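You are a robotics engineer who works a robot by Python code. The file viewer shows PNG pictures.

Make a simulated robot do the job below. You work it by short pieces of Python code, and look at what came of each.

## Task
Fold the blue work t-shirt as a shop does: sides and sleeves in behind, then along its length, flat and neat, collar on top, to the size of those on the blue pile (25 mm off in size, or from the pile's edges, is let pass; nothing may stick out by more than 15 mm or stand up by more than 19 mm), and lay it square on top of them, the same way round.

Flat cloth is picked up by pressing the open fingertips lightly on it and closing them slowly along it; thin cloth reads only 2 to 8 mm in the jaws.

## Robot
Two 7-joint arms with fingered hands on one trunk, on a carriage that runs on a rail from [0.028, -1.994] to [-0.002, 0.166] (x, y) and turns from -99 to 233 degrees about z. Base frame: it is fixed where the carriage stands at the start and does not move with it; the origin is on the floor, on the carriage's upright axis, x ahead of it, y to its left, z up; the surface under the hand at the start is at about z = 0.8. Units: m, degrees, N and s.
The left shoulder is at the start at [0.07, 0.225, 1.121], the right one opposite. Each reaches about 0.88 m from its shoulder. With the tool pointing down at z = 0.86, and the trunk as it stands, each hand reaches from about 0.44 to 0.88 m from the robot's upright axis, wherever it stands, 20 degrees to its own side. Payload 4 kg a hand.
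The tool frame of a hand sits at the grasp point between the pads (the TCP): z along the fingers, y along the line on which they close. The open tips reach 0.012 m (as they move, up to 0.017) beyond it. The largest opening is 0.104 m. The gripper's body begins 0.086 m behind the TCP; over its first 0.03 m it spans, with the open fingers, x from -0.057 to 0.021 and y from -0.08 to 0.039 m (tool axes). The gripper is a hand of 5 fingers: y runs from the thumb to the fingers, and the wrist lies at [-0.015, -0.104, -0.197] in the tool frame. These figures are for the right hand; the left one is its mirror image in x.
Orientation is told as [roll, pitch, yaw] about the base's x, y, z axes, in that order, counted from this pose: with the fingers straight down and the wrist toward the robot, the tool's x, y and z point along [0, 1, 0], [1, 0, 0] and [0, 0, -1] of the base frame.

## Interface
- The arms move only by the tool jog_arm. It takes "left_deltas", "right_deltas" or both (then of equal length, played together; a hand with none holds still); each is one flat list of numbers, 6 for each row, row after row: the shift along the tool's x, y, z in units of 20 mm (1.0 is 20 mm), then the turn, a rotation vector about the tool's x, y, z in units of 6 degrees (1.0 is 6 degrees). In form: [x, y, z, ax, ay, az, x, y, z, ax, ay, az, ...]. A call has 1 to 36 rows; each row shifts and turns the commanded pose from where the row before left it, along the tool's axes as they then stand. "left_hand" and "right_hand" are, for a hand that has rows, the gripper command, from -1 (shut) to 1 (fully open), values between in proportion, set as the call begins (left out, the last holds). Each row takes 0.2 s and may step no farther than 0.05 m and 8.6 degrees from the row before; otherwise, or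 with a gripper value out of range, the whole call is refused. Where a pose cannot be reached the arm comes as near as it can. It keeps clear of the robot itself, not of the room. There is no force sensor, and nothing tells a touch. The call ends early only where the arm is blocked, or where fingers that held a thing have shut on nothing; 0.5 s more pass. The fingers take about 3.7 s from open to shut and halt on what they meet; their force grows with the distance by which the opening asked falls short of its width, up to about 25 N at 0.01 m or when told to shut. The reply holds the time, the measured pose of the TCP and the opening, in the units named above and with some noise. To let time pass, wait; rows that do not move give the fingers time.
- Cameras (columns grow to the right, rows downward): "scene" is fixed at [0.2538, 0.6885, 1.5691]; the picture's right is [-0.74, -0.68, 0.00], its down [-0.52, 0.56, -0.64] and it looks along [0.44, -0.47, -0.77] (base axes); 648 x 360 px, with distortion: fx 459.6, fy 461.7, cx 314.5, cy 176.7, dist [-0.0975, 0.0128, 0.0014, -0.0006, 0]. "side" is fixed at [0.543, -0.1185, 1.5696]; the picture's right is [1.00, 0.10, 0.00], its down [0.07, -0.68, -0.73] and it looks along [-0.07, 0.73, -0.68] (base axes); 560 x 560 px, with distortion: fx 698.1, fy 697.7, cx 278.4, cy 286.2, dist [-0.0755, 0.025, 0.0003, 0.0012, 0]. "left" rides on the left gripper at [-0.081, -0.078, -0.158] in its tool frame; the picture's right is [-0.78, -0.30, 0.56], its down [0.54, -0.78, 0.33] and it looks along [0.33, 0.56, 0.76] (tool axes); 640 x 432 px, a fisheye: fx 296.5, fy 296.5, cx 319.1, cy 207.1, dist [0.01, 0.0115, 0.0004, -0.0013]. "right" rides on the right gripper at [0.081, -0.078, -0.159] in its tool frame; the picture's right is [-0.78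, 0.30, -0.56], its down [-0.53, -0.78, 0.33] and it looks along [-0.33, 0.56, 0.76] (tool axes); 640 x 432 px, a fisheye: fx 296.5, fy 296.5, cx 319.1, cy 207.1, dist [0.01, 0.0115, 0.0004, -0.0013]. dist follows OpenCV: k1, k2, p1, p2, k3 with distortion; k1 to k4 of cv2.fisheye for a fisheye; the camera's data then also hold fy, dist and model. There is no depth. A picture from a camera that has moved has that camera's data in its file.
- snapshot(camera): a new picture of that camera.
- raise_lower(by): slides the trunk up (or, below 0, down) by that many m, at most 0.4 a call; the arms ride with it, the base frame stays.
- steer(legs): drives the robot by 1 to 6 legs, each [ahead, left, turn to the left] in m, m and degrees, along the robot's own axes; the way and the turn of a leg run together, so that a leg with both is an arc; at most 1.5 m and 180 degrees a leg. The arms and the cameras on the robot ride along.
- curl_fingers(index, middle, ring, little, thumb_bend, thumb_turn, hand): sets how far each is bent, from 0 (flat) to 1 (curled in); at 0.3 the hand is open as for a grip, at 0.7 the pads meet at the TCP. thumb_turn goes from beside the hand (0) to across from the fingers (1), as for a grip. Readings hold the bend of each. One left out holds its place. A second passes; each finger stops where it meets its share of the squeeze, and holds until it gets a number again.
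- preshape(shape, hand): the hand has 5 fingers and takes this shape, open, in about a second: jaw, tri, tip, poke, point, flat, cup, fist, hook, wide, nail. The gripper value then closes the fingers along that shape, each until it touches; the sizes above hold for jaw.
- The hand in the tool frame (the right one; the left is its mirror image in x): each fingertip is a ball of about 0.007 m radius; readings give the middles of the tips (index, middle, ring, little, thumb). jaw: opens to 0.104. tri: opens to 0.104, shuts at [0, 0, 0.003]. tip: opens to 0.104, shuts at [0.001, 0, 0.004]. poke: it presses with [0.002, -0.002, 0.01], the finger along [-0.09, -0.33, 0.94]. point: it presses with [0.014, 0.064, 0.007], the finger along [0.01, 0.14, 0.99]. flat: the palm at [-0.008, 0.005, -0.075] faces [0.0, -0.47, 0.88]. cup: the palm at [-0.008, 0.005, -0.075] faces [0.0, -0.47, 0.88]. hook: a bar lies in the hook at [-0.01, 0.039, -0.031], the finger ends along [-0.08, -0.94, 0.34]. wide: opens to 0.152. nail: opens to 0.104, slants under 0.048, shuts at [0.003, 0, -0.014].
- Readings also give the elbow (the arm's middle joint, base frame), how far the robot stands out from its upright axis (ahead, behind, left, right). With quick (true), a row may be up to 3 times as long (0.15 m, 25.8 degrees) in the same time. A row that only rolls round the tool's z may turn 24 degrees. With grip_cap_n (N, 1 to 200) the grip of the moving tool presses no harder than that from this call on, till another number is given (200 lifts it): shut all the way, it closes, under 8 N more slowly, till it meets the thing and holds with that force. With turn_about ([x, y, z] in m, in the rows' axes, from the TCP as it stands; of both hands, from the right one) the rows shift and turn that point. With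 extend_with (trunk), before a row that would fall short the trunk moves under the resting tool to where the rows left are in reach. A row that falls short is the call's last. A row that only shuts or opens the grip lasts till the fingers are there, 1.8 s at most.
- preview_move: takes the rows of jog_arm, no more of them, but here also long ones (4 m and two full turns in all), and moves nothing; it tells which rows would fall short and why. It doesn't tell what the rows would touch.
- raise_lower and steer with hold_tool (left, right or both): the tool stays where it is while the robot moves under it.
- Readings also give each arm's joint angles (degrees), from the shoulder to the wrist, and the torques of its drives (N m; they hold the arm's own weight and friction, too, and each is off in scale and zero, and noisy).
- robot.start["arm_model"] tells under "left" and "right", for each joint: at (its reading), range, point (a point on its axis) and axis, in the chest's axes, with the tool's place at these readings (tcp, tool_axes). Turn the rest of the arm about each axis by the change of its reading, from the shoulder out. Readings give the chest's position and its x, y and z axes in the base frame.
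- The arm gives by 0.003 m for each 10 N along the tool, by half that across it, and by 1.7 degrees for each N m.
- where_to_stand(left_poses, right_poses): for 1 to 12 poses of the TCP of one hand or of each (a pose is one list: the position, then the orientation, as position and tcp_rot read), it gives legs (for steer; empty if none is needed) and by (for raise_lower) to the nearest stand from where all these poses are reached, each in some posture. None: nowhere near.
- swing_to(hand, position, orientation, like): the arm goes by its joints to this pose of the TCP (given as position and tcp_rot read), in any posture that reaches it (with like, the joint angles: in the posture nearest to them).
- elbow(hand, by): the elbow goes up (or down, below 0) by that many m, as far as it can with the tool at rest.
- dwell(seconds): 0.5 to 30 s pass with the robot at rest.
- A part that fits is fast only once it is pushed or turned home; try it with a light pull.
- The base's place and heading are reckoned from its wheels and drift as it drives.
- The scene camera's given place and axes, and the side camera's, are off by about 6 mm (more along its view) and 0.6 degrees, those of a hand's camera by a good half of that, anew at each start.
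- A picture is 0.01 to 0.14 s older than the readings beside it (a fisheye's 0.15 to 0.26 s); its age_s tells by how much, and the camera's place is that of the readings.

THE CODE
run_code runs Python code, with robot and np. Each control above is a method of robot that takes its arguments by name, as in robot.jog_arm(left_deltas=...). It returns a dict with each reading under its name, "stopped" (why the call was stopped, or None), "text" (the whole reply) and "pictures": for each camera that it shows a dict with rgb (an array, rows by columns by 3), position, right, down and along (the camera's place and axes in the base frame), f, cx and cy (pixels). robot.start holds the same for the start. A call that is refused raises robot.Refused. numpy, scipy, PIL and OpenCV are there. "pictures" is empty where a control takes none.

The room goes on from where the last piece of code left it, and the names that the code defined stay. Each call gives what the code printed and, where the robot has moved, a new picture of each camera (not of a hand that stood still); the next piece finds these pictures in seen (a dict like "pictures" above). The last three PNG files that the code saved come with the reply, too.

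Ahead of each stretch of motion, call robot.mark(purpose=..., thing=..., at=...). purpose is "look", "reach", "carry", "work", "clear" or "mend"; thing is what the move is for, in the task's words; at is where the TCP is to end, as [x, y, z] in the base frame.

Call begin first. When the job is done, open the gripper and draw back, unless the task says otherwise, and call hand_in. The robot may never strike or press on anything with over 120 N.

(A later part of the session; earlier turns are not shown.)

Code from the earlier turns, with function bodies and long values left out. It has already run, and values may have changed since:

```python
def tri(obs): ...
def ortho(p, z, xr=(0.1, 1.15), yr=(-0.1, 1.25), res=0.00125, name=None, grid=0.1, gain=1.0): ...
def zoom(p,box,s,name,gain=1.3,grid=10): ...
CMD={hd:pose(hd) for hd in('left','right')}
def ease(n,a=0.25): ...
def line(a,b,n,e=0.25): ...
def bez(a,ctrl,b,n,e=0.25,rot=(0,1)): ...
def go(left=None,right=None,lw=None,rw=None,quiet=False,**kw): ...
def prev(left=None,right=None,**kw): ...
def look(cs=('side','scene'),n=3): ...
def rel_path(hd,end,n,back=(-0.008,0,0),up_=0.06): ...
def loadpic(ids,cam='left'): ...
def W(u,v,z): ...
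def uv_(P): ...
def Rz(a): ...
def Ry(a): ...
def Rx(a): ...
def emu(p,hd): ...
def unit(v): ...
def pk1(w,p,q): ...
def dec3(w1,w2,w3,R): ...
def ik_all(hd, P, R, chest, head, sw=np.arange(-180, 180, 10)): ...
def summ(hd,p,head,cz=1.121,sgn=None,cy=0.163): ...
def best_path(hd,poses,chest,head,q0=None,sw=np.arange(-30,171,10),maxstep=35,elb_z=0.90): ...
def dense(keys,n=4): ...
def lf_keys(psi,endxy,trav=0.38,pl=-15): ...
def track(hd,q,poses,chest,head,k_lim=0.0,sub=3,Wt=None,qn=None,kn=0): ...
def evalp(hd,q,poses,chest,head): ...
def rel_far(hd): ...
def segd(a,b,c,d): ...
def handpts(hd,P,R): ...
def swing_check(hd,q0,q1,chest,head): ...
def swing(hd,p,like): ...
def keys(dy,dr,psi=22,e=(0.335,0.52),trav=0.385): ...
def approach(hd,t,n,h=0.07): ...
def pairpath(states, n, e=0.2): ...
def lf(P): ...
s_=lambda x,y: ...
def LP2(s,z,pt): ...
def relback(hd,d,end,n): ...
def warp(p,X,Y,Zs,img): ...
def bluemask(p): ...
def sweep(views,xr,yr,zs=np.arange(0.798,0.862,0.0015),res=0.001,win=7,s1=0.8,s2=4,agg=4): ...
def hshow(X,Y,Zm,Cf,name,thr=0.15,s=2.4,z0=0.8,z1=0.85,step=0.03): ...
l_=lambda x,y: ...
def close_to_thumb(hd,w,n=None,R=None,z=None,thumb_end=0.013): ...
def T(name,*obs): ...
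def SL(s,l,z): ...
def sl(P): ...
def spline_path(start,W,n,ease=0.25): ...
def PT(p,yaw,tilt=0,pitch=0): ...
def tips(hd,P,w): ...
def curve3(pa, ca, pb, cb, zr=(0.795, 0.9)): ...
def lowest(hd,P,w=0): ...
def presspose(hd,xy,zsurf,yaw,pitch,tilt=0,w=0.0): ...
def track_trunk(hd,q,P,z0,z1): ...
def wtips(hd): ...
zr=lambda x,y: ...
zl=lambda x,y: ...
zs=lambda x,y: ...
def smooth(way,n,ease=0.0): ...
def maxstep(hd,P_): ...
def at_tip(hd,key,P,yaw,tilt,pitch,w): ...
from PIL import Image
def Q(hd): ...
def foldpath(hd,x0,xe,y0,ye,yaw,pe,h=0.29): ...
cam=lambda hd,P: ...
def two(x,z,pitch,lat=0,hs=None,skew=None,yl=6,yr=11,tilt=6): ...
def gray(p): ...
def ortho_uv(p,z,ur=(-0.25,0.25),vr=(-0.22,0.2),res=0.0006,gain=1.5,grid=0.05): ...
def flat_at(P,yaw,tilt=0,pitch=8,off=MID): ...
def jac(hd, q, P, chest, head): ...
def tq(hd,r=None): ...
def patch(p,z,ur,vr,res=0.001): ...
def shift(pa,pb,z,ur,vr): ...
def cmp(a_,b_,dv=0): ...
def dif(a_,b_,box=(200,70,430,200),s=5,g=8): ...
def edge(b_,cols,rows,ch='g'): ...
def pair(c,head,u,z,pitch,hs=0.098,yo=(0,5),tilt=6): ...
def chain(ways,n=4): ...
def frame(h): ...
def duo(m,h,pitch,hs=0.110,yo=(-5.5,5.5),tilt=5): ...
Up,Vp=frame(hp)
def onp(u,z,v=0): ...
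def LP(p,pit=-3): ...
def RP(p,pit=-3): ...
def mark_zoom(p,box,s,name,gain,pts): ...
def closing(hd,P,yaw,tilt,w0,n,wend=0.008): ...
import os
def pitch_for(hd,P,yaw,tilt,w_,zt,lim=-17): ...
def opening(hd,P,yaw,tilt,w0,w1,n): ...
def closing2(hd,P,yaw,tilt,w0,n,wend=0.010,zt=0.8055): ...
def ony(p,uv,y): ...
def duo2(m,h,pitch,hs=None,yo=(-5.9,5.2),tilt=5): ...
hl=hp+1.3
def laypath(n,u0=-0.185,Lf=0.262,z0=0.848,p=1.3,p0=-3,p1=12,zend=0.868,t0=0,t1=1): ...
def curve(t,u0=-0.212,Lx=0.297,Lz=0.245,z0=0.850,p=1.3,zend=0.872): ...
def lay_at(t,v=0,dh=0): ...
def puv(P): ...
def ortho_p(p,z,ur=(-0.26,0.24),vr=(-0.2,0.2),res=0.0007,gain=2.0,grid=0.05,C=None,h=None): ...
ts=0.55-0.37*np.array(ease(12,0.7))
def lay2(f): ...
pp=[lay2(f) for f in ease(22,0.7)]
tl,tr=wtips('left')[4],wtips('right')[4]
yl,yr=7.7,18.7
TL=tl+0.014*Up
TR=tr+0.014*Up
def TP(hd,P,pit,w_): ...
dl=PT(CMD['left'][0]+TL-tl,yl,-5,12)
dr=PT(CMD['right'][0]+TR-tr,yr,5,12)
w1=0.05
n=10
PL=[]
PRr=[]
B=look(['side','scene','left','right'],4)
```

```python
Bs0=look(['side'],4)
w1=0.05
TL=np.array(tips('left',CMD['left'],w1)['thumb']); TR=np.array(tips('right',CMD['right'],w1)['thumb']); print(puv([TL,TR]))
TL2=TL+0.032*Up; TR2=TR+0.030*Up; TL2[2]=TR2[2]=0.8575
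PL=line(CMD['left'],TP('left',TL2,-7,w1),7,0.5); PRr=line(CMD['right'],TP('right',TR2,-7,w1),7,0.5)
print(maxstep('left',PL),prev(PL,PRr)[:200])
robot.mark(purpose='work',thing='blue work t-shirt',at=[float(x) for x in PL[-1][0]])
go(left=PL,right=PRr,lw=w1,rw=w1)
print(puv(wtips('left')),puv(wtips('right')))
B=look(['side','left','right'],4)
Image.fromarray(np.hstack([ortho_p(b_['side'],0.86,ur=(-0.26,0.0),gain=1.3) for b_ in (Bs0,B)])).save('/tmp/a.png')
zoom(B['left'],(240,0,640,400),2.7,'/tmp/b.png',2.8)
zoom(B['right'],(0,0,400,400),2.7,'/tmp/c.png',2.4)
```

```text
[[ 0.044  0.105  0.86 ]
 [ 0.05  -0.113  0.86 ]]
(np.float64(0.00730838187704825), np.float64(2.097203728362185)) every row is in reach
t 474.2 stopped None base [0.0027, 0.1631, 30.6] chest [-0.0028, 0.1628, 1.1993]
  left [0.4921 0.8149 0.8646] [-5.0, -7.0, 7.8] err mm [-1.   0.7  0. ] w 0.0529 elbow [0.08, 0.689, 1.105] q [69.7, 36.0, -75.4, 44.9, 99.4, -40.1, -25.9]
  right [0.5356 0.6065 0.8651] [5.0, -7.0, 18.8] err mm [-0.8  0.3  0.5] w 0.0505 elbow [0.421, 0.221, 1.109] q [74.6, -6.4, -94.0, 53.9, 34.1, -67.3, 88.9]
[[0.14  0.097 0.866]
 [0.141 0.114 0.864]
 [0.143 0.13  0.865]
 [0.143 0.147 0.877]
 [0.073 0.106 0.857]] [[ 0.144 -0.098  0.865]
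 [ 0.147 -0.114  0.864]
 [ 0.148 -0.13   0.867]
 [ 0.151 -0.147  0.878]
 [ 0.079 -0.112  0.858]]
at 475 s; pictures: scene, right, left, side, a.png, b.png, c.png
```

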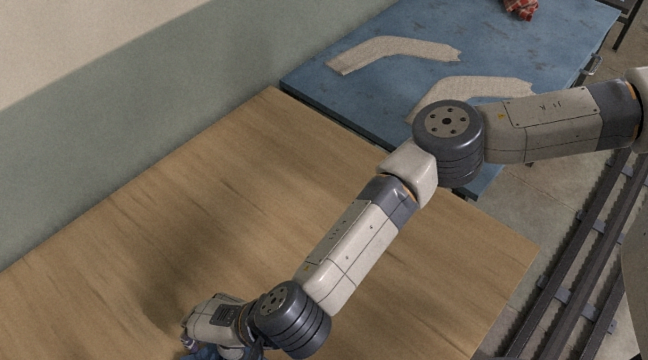

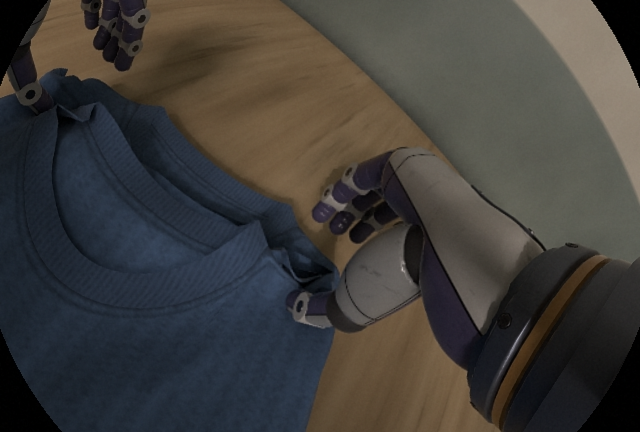

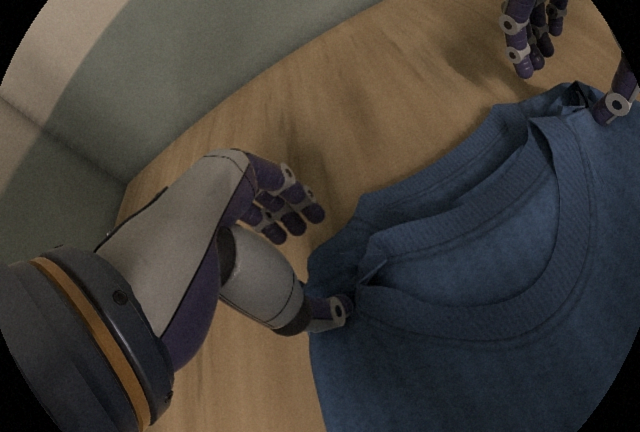

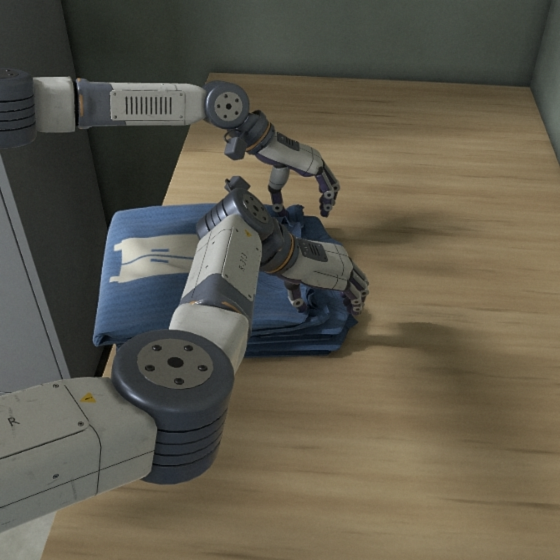

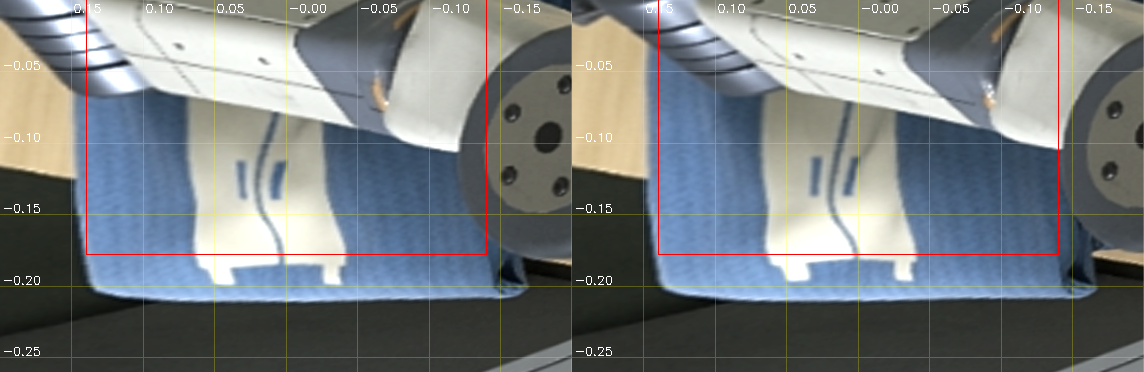

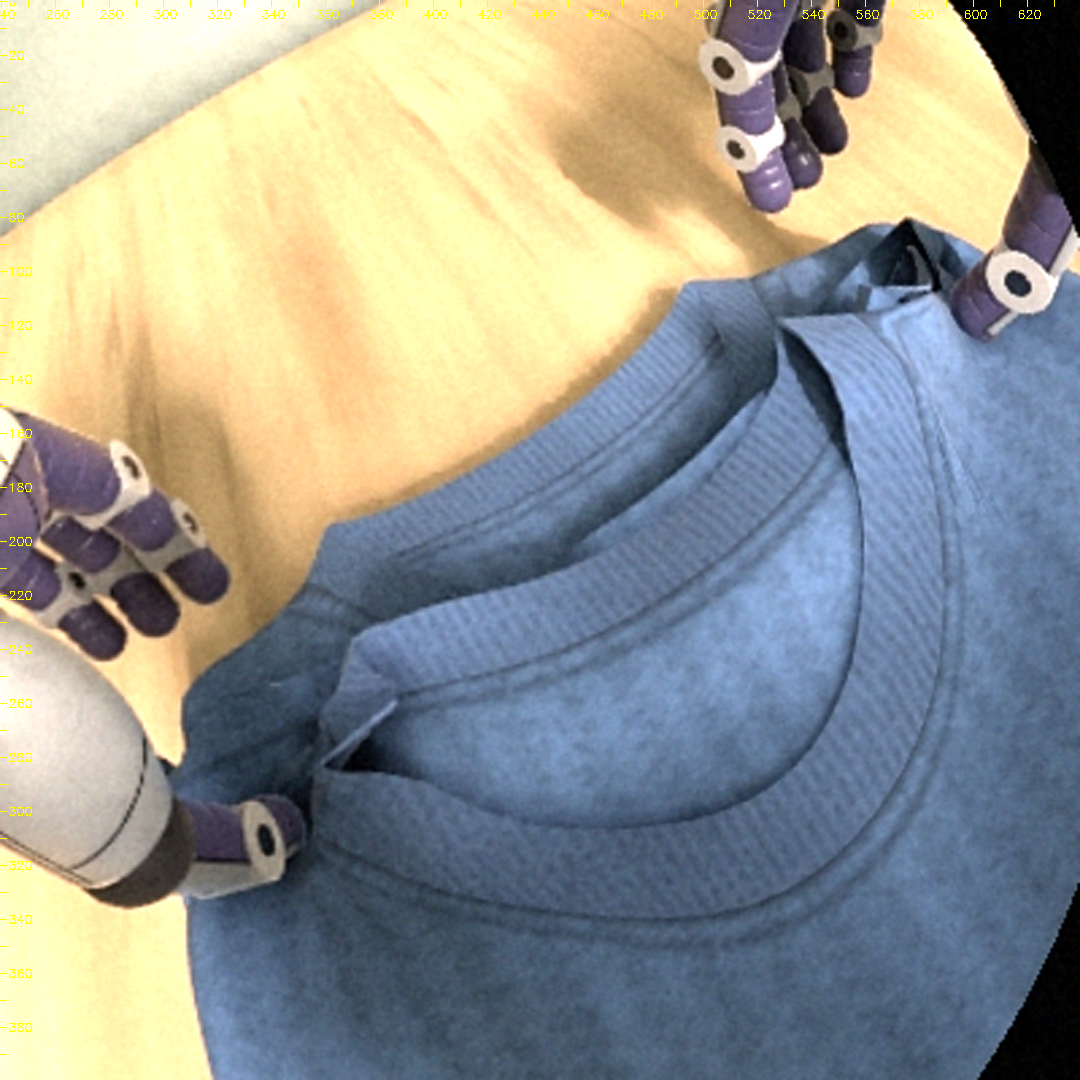

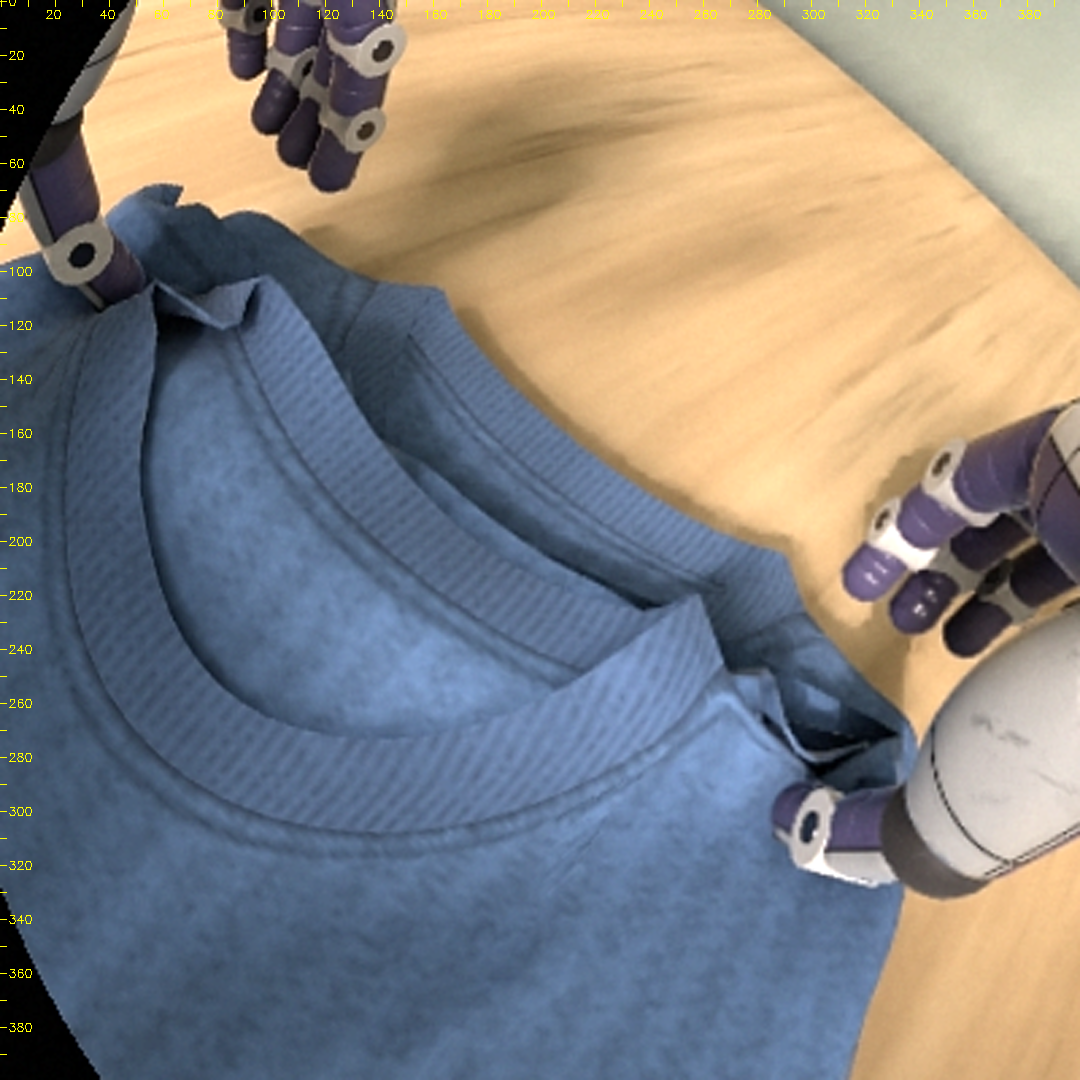

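```python
Image.fromarray(np.vstack([ortho_p(B[k],0.853,ur=(-0.06,0.2),vr=(-0.19,0.19),res=0.0004,gain=g,grid=0.02) for k,g in (('left',3.0),('right',2.5))])).save('/tmp/a.png')
for nm,a_,b_ in (('R collar tip',(528,118),(258,220)),('L kink a',(372,232),(96,102)),('L kink b',(385,260),(87,120)),('L front corner',(357,284),(56,104)),('R neck/shoulder',(564,120),(265,255)),('R hem corner',(575,81),(333,272)),('slab collar R',(493,104),(289,204)),('slab collar L',(362,194),(163,107))):
    r_=tri([(B['left'],a_),(B['right'],b_)]); print(nm,puv(r_[0]),r_[1])
a=mark_zoom(B['left'],(290,210,420,340),5,'/tmp/t.png',3.6,wtips('left')); b=mark_zoom(B['right'],(0,40,130,170),5,'/tmp/t.png',3.0,wtips('left'))
Image.fromarray(np.hstack([a,b])).save('/tmp/b.png'); os.remove('/tmp/t.png')
zoom(B['side'],(230,180,380,370),5,'/tmp/c.png',2.4)
```

```text
R collar tip [[ 0.115 -0.062  0.86 ]] [0.0003, 0.0003]
L kink a [[0.099 0.068 0.874]] [0.0009, 0.0009]
L kink b [[0.091 0.072 0.858]] [0.0021, 0.0021]
L front corner [[0.08  0.091 0.868]] [0.0007, 0.0007]
R neck/shoulder [[ 0.095 -0.077  0.864]] [0.0003, 0.0003]
R hem corner [[ 0.124 -0.128  0.851]] [0.0004, 0.0004]
slab collar R [[ 0.176 -0.078  0.82 ]] [0.0001, 0.0001]
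slab collar L [[0.175 0.069 0.819]] [0.0006, 0.0006]
at 475 s; pictures: a.png, b.png, c.png
```

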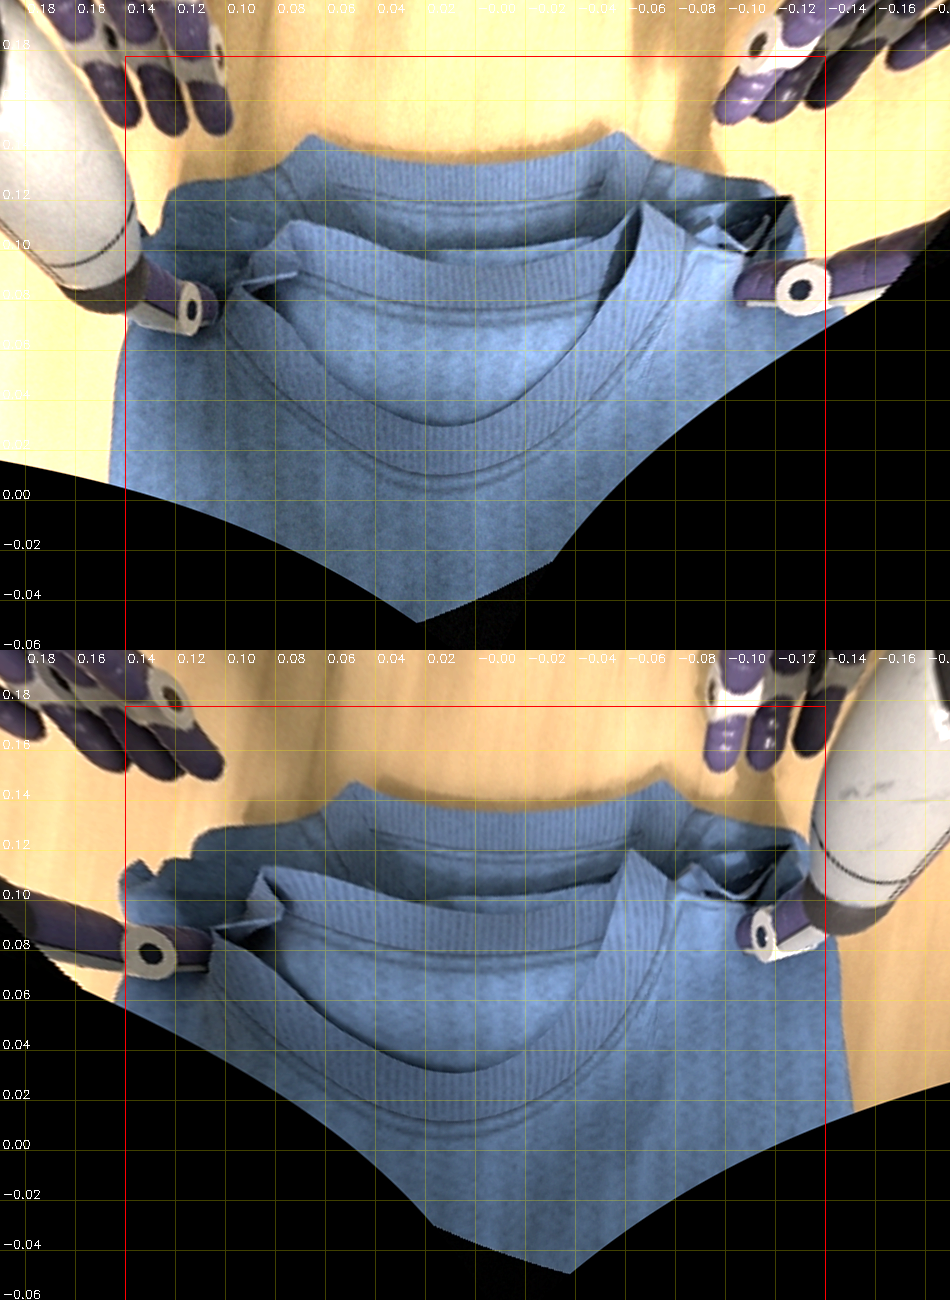

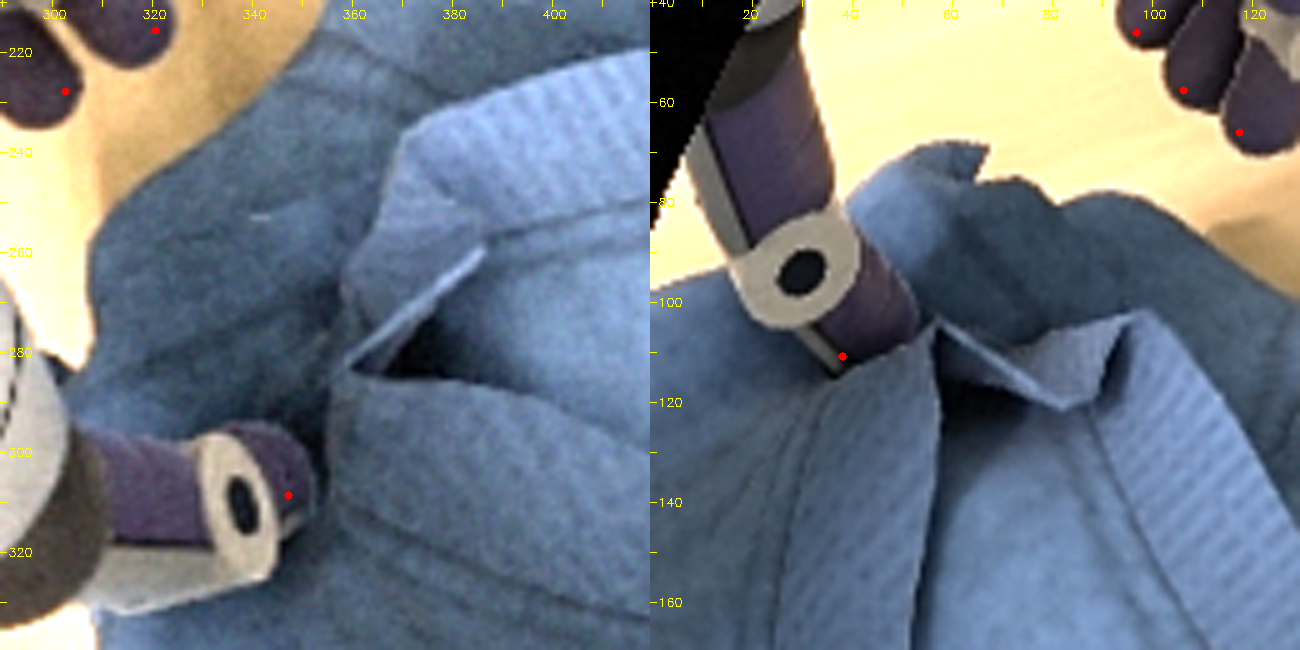

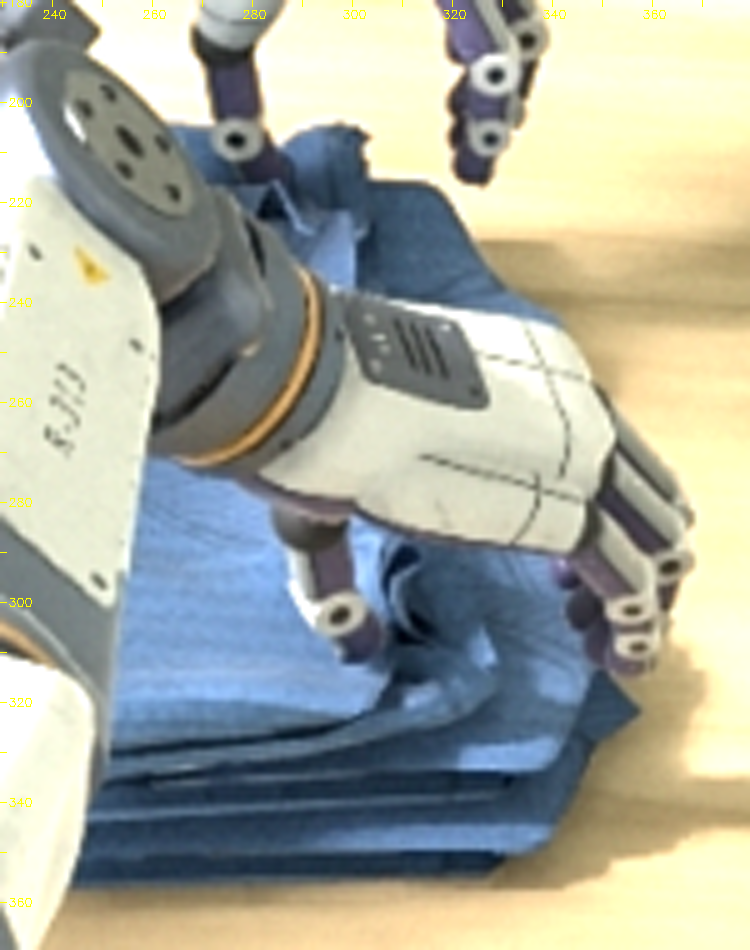

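```python
w1=0.040
yl,yr=6.0,18.0
def TP(hd,P,pit,w_): return at_tip(hd,'thumb',P,yl if hd=='left' else yr,-6 if hd=='left' else 6,pit,w_)
eL_=TP('left',onp(0.048,0.885,0.108),0,w1); eR_=TP('right',onp(0.050,0.885,-0.100),0,w1)
cl,cr=CMD['left'],CMD['right']
PL=bez(cl,[cl[0]+[0,0,0.028]],eL_,6,0.5); PRr=bez(cr,[cr[0]+[0,0,0.028]],eR_,6,0.5)
print(maxstep('left',PL),prev(PL,PRr)[:200],np.linalg.norm(cam('left',eL_)-cam('right',eR_)))
robot.mark(purpose='reach',thing='blue work t-shirt',at=[float(x) for x in PL[-1][0]])
go(left=PL,right=PRr,lw=w1,rw=w1)
print(puv(wtips('left')),puv(wtips('right')))
B=look(['side','left','right'],4)
Image.fromarray(np.vstack([ortho_p(B[k],0.853,ur=(-0.06,0.2),vr=(-0.19,0.19),res=0.0004,gain=g,grid=0.02) for k,g in (('left',3.0),('right',2.5))])).save('/tmp/a.png')
a=mark_zoom(B['left'],(290,200,420,330),5,'/tmp/t.png',3.6,wtips('left')); b=mark_zoom(B['right'],(30,40,160,170),5,'/tmp/t.png',3.0,wtips('left'))
Image.fromarray(np.hstack([a,b])).save('/tmp/b.png')
a=mark_zoom(B['right'],(220,200,350,330),5,'/tmp/t.png',3.0,wtips('right')); b=mark_zoom(B['left'],(470,40,600,170),5,'/tmp/t.png',3.6,wtips('right'))
Image.fromarray(np.hstack([a,b])).save('/tmp/c.png'); os.remove('/tmp/t.png')
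```

```text
(np.float64(0.01206022267998119), np.float64(1.8673235603319667)) every row is in reach 0.09144673547405334
t 476.3 stopped None base [0.0027, 0.1631, 30.6] chest [-0.0026, 0.163, 1.1998]
  left [0.4594 0.811  0.8873] [-6.1, -0.2, 6.0] err mm [-1.5  0.7 -0.7] w 0.0401 elbow [0.064, 0.7019, 1.128] q [74.0, 40.1, -79.7, 50.1, 99.5, -48.5, -21.5]
  right [0.499  0.6117 0.8884] [5.9, 0.0, 18.1] err mm [-1.4 -0.   0.4] w 0.0382 elbow [0.418, 0.227, 1.119] q [76.0, -7.6, -89.3, 56.0, 40.6, -72.9, 86.2]
[[0.102 0.098 0.884]
 [0.103 0.116 0.882]
 [0.105 0.131 0.884]
 [0.108 0.149 0.895]
 [0.048 0.108 0.884]] [[ 0.104 -0.086  0.885]
 [ 0.106 -0.103  0.883]
 [ 0.107 -0.119  0.885]
 [ 0.112 -0.136  0.895]
 [ 0.049 -0.099  0.886]]
at 476 s; pictures: scene, right, left, side, a.png, b.png, c.png
```

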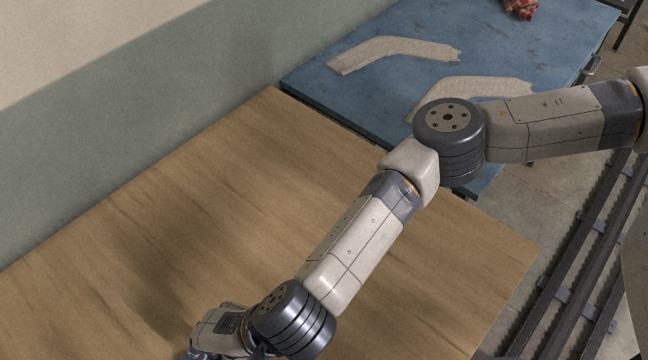

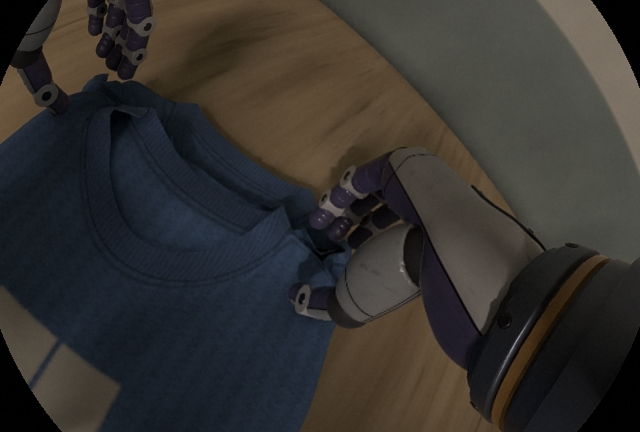

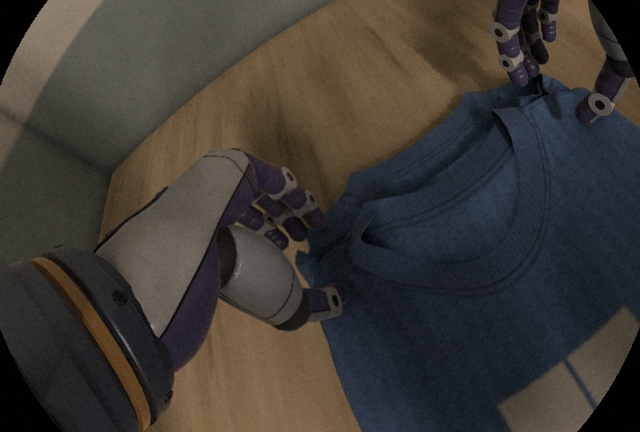

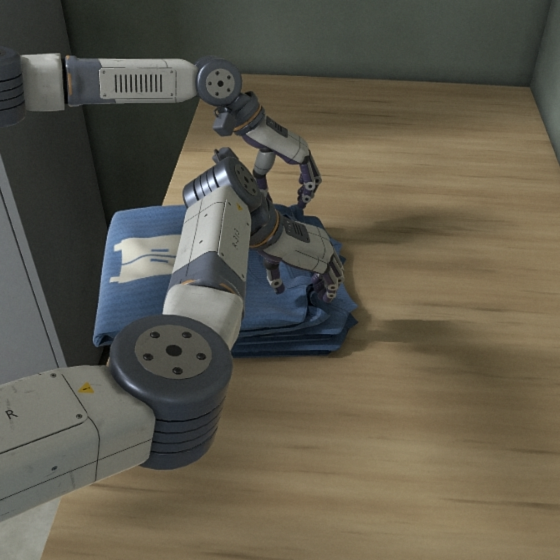

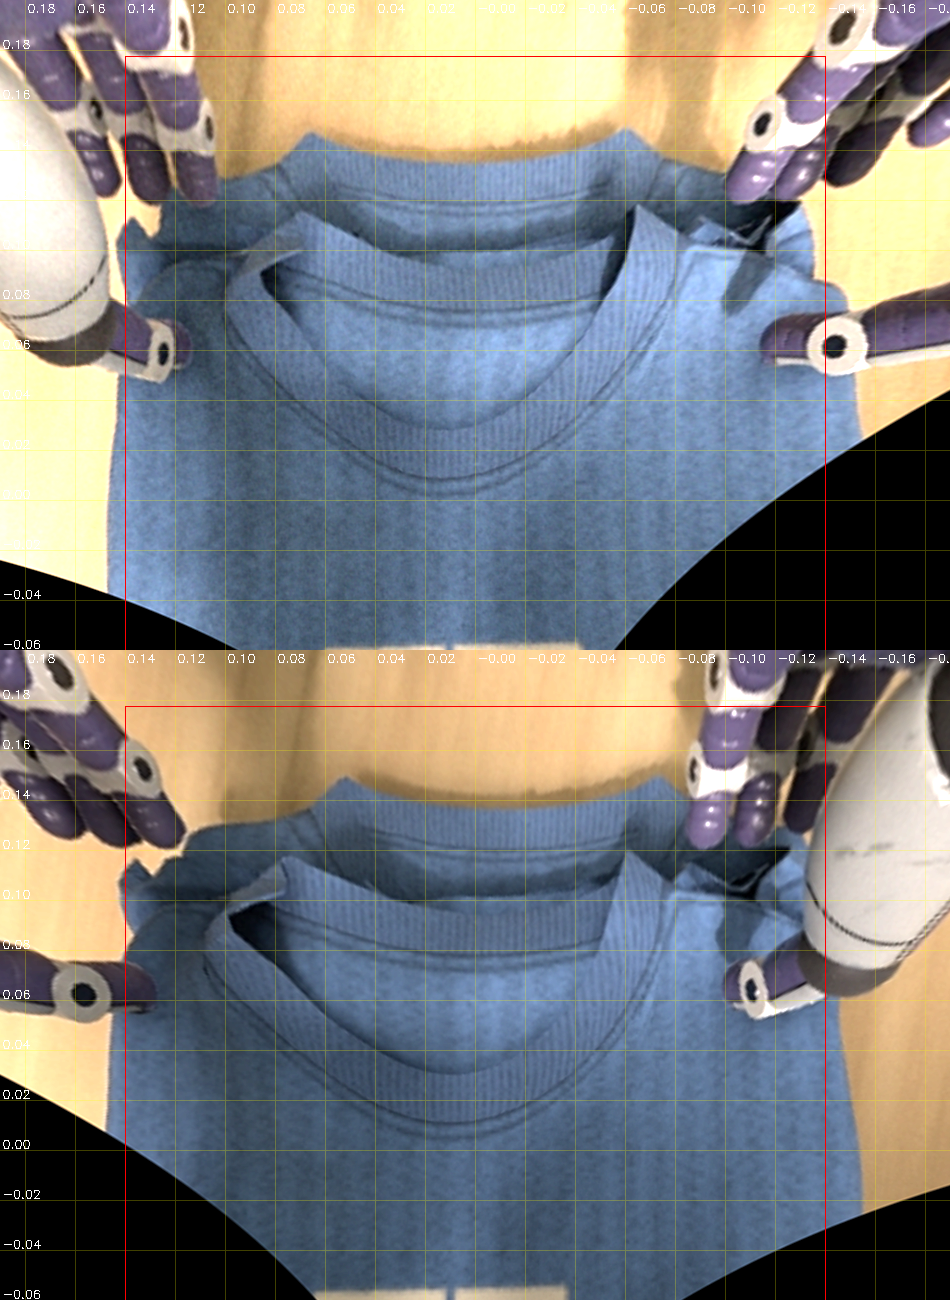

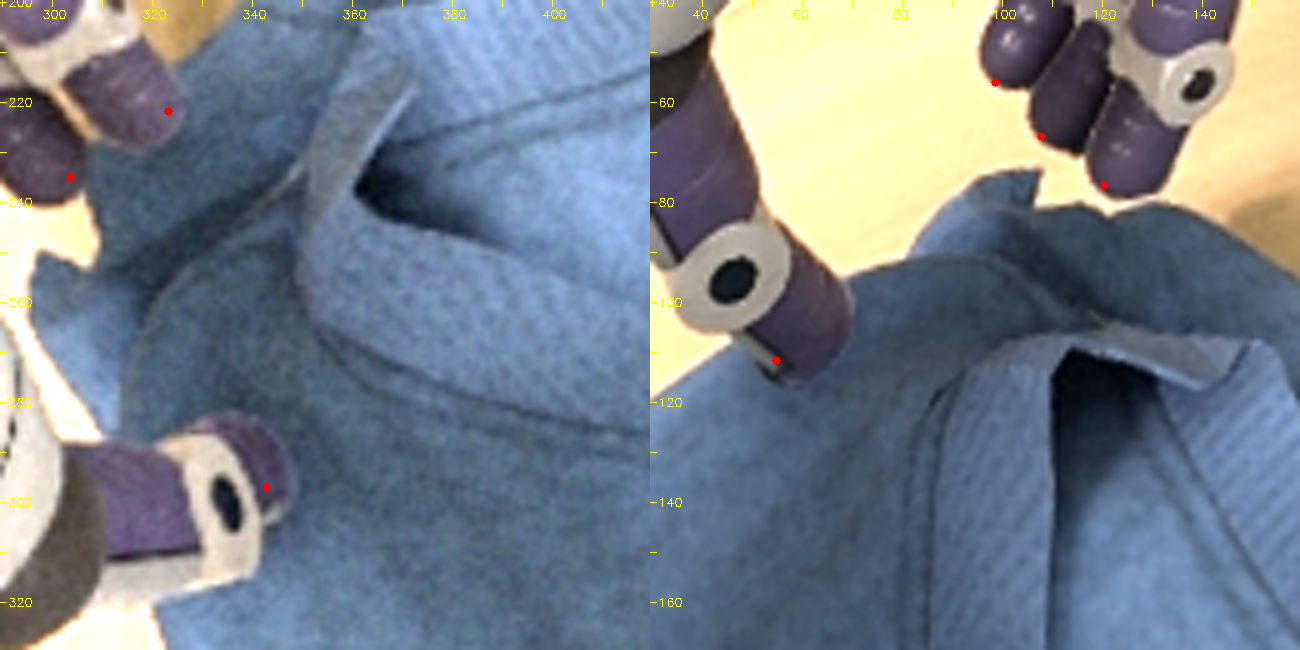

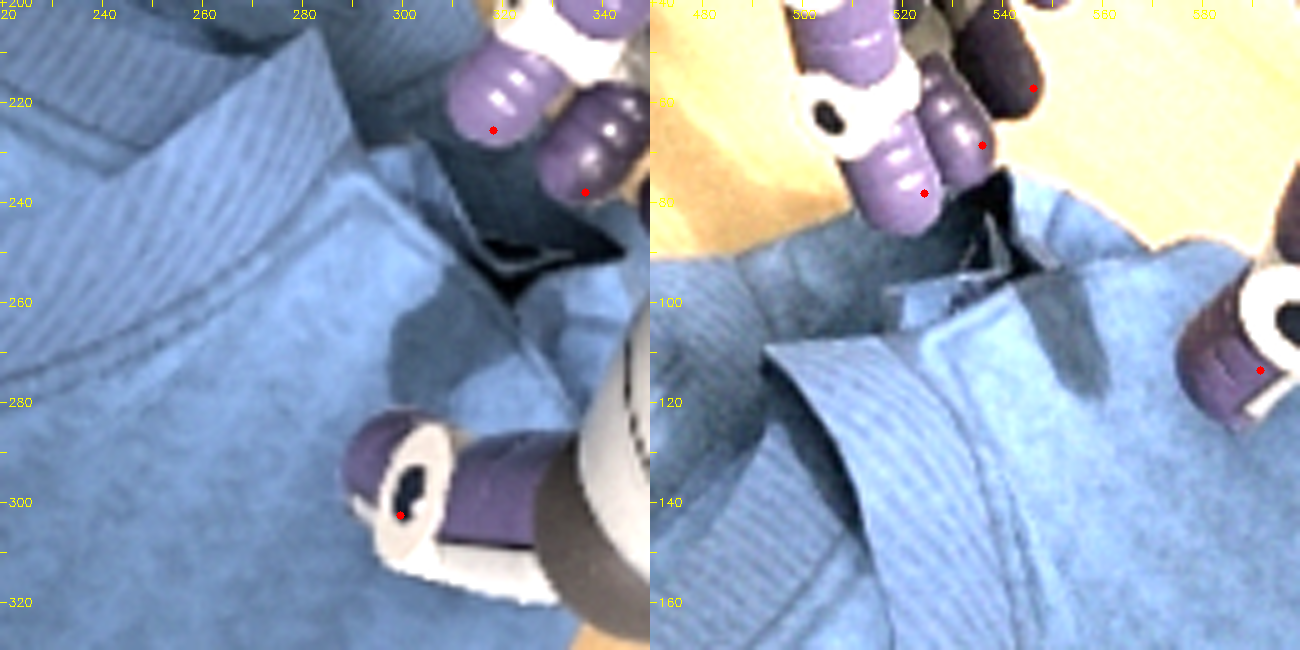

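```python
w1=0.034
def TP(hd,P,pit,w_): return at_tip(hd,'thumb',P,yl if hd=='left' else yr,-3.5 if hd=='left' else 3.5,pit,w_)
TL=onp(0.056,0.8535,0.116); TR=onp(0.054,0.8535,-0.100)
eL_=TP('left',TL,-4.5,w1); eR_=TP('right',TR,-4.5,w1)
print(puv(list(tips('left',eL_,w1).values())),puv(list(tips('right',eR_,w1).values())),np.linalg.norm(cam('left',eL_)-cam('right',eR_)))
cl,cr=CMD['left'],CMD['right']
PL=bez(cl,[eL_[0]+[0,0,0.024]],eL_,6,0.5,rot=(0,0.6)); PRr=bez(cr,[eR_[0]+[0,0,0.024]],eR_,6,0.5,rot=(0,0.6))
print(prev(PL,PRr)[:200])
robot.mark(purpose='reach',thing='blue work t-shirt',at=[float(x) for x in PL[-1][0]])
go(left=PL,right=PRr,lw=w1,rw=w1)
print(puv(wtips('left')),puv(wtips('right')))
B=look(['side','left','right'],3)
a=mark_zoom(B['left'],(290,200,420,330),5,'/tmp/t.png',3.6,wtips('left')); b=mark_zoom(B['right'],(20,30,150,160),5,'/tmp/t.png',3.0,wtips('left'))
Image.fromarray(np.hstack([a,b])).save('/tmp/b.png')
a=mark_zoom(B['right'],(220,200,350,330),5,'/tmp/t.png',3.0,wtips('right')); b=mark_zoom(B['left'],(480,30,610,160),5,'/tmp/t.png',3.6,wtips('right'))
Image.fromarray(np.hstack([a,b])).save('/tmp/c.png'); os.remove('/tmp/t.png')
```

```text
[[0.105 0.106 0.857]
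 [0.107 0.123 0.856]
 [0.109 0.14  0.859]
 [0.11  0.156 0.871]
 [0.056 0.116 0.854]] [[ 0.103 -0.088  0.857]
 [ 0.105 -0.104  0.856]
 [ 0.108 -0.121  0.859]
 [ 0.11  -0.137  0.871]
 [ 0.054 -0.1    0.854]] 0.088462178845532
every row is in reach
t 477.9 stopped None base [0.0027, 0.1631, 30.6] chest [-0.0032, 0.1622, 1.1999]
  left [0.4626 0.8198 0.8604] [-3.4, -4.3, 6.0] err mm [-1.4  0.5  1.9] w 0.0338 elbow [0.059, 0.699, 1.11] q [69.9, 40.1, -77.8, 49.6, 99.0, -41.6, -25.5]
  right [0.5    0.6113 0.86  ] [3.4, -4.3, 18.3] err mm [-1.1 -0.3  1.5] w 0.0345 elbow [0.407, 0.234, 1.105] q [73.5, -9.6, -92.9, 53.5, 35.0, -71.7, 88.8]
[[0.104 0.107 0.859]
 [0.105 0.123 0.858]
 [0.107 0.141 0.859]
 [0.109 0.155 0.871]
 [0.057 0.116 0.855]] [[ 0.102 -0.087  0.858]
 [ 0.104 -0.104  0.858]
 [ 0.105 -0.12   0.86 ]
 [ 0.11  -0.137  0.871]
 [ 0.055 -0.1    0.855]]
at 478 s; pictures: scene, right, left, side, b.png, c.png
```

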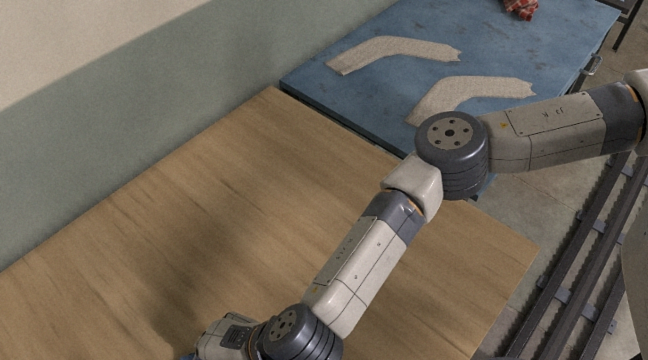

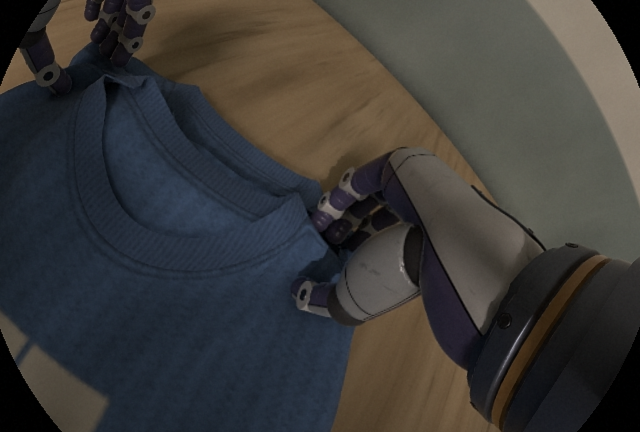

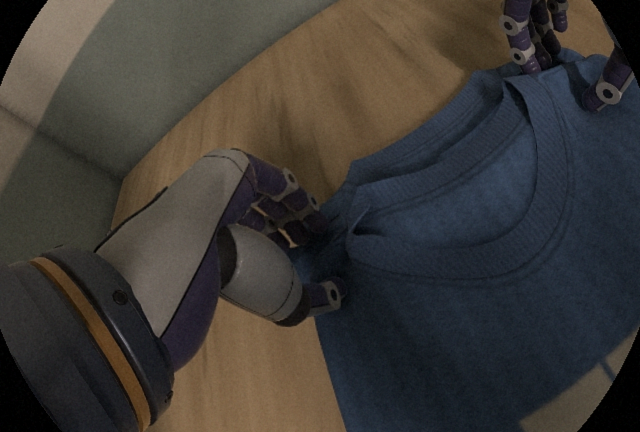

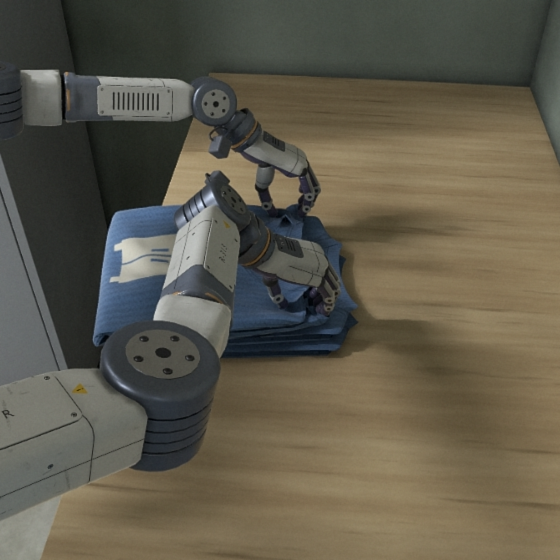

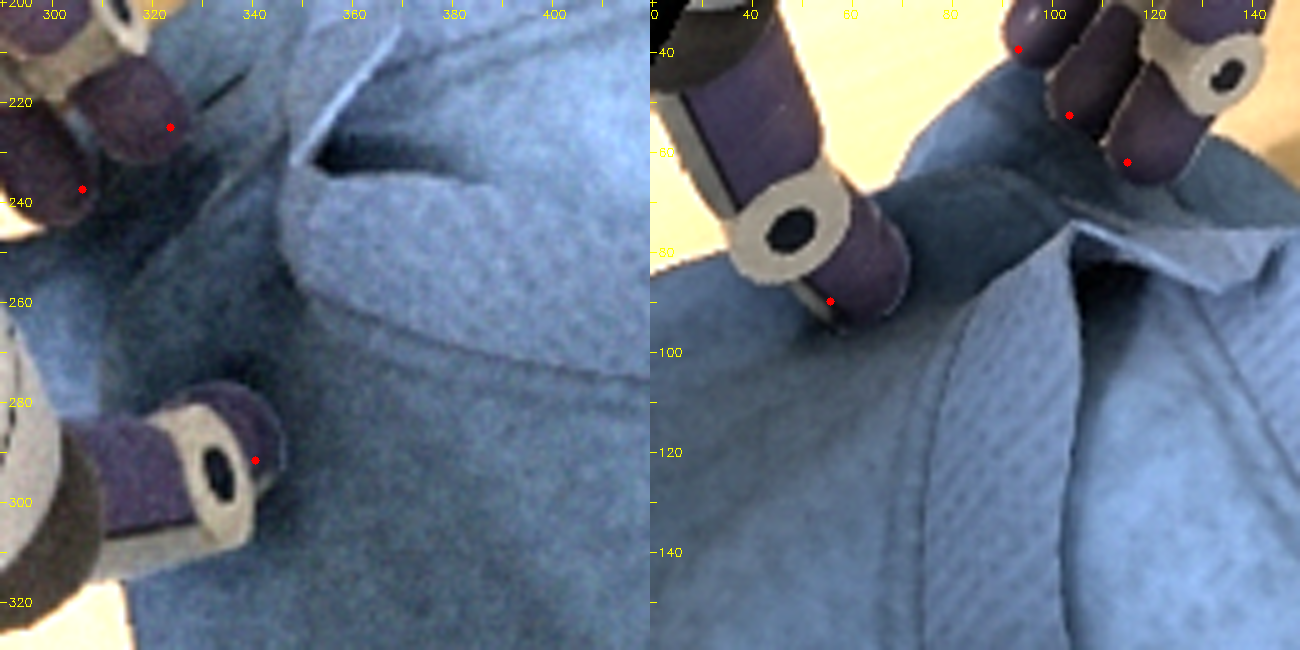

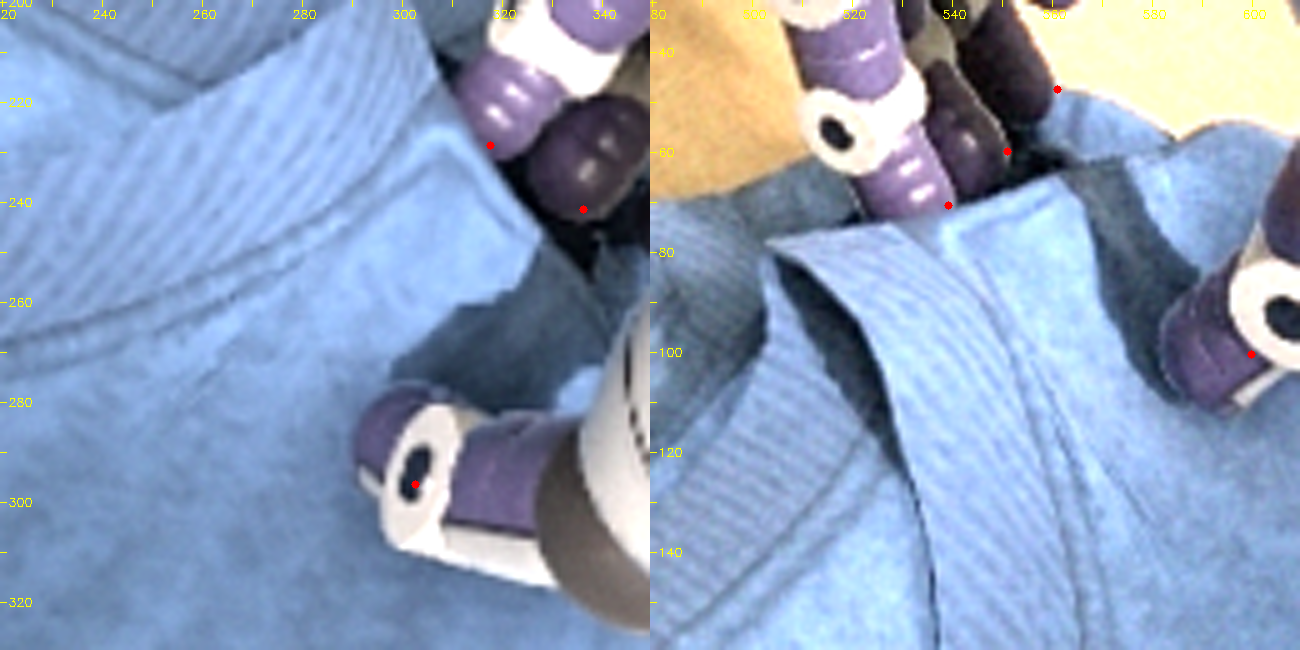

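```python
for nm,a_,b_ in (('L seam corner',(318,251),(86,63.5)),('L seam light',(331,241),(101,70)),('L seam 2',(313,262),(76,64)),('R junction',(539,76),(307,226))):
    r_=tri([(B['left'],a_),(B['right'],b_)]); print(nm,puv(r_[0]),r_[1])
X,Y,Zm,Cf=sweep([B['left'],B['right']],(0.40,0.53),(0.74,0.87),np.arange(0.825,0.88,0.001),0.0007)[:4]
hshow(X,Y,Zm,Cf,'/tmp/a.png',s=5,z0=0.835,z1=0.875,step=0.01)
ortho(B['left'],0.853,(0.40,0.53),(0.74,0.87),0.00014,'/tmp/b.png',0.02,3.6);
```

```text
L seam corner [[0.085 0.116 0.863]] [0.0012, 0.0012]
L seam light [[0.091 0.107 0.858]] [0.0004, 0.0004]
L seam 2 [[0.081 0.123 0.861]] [0.0015, 0.0015]
R junction [[ 0.095 -0.079  0.863]] [0.0001, 0.0001]
at 478 s; pictures: a.png, b.png
```

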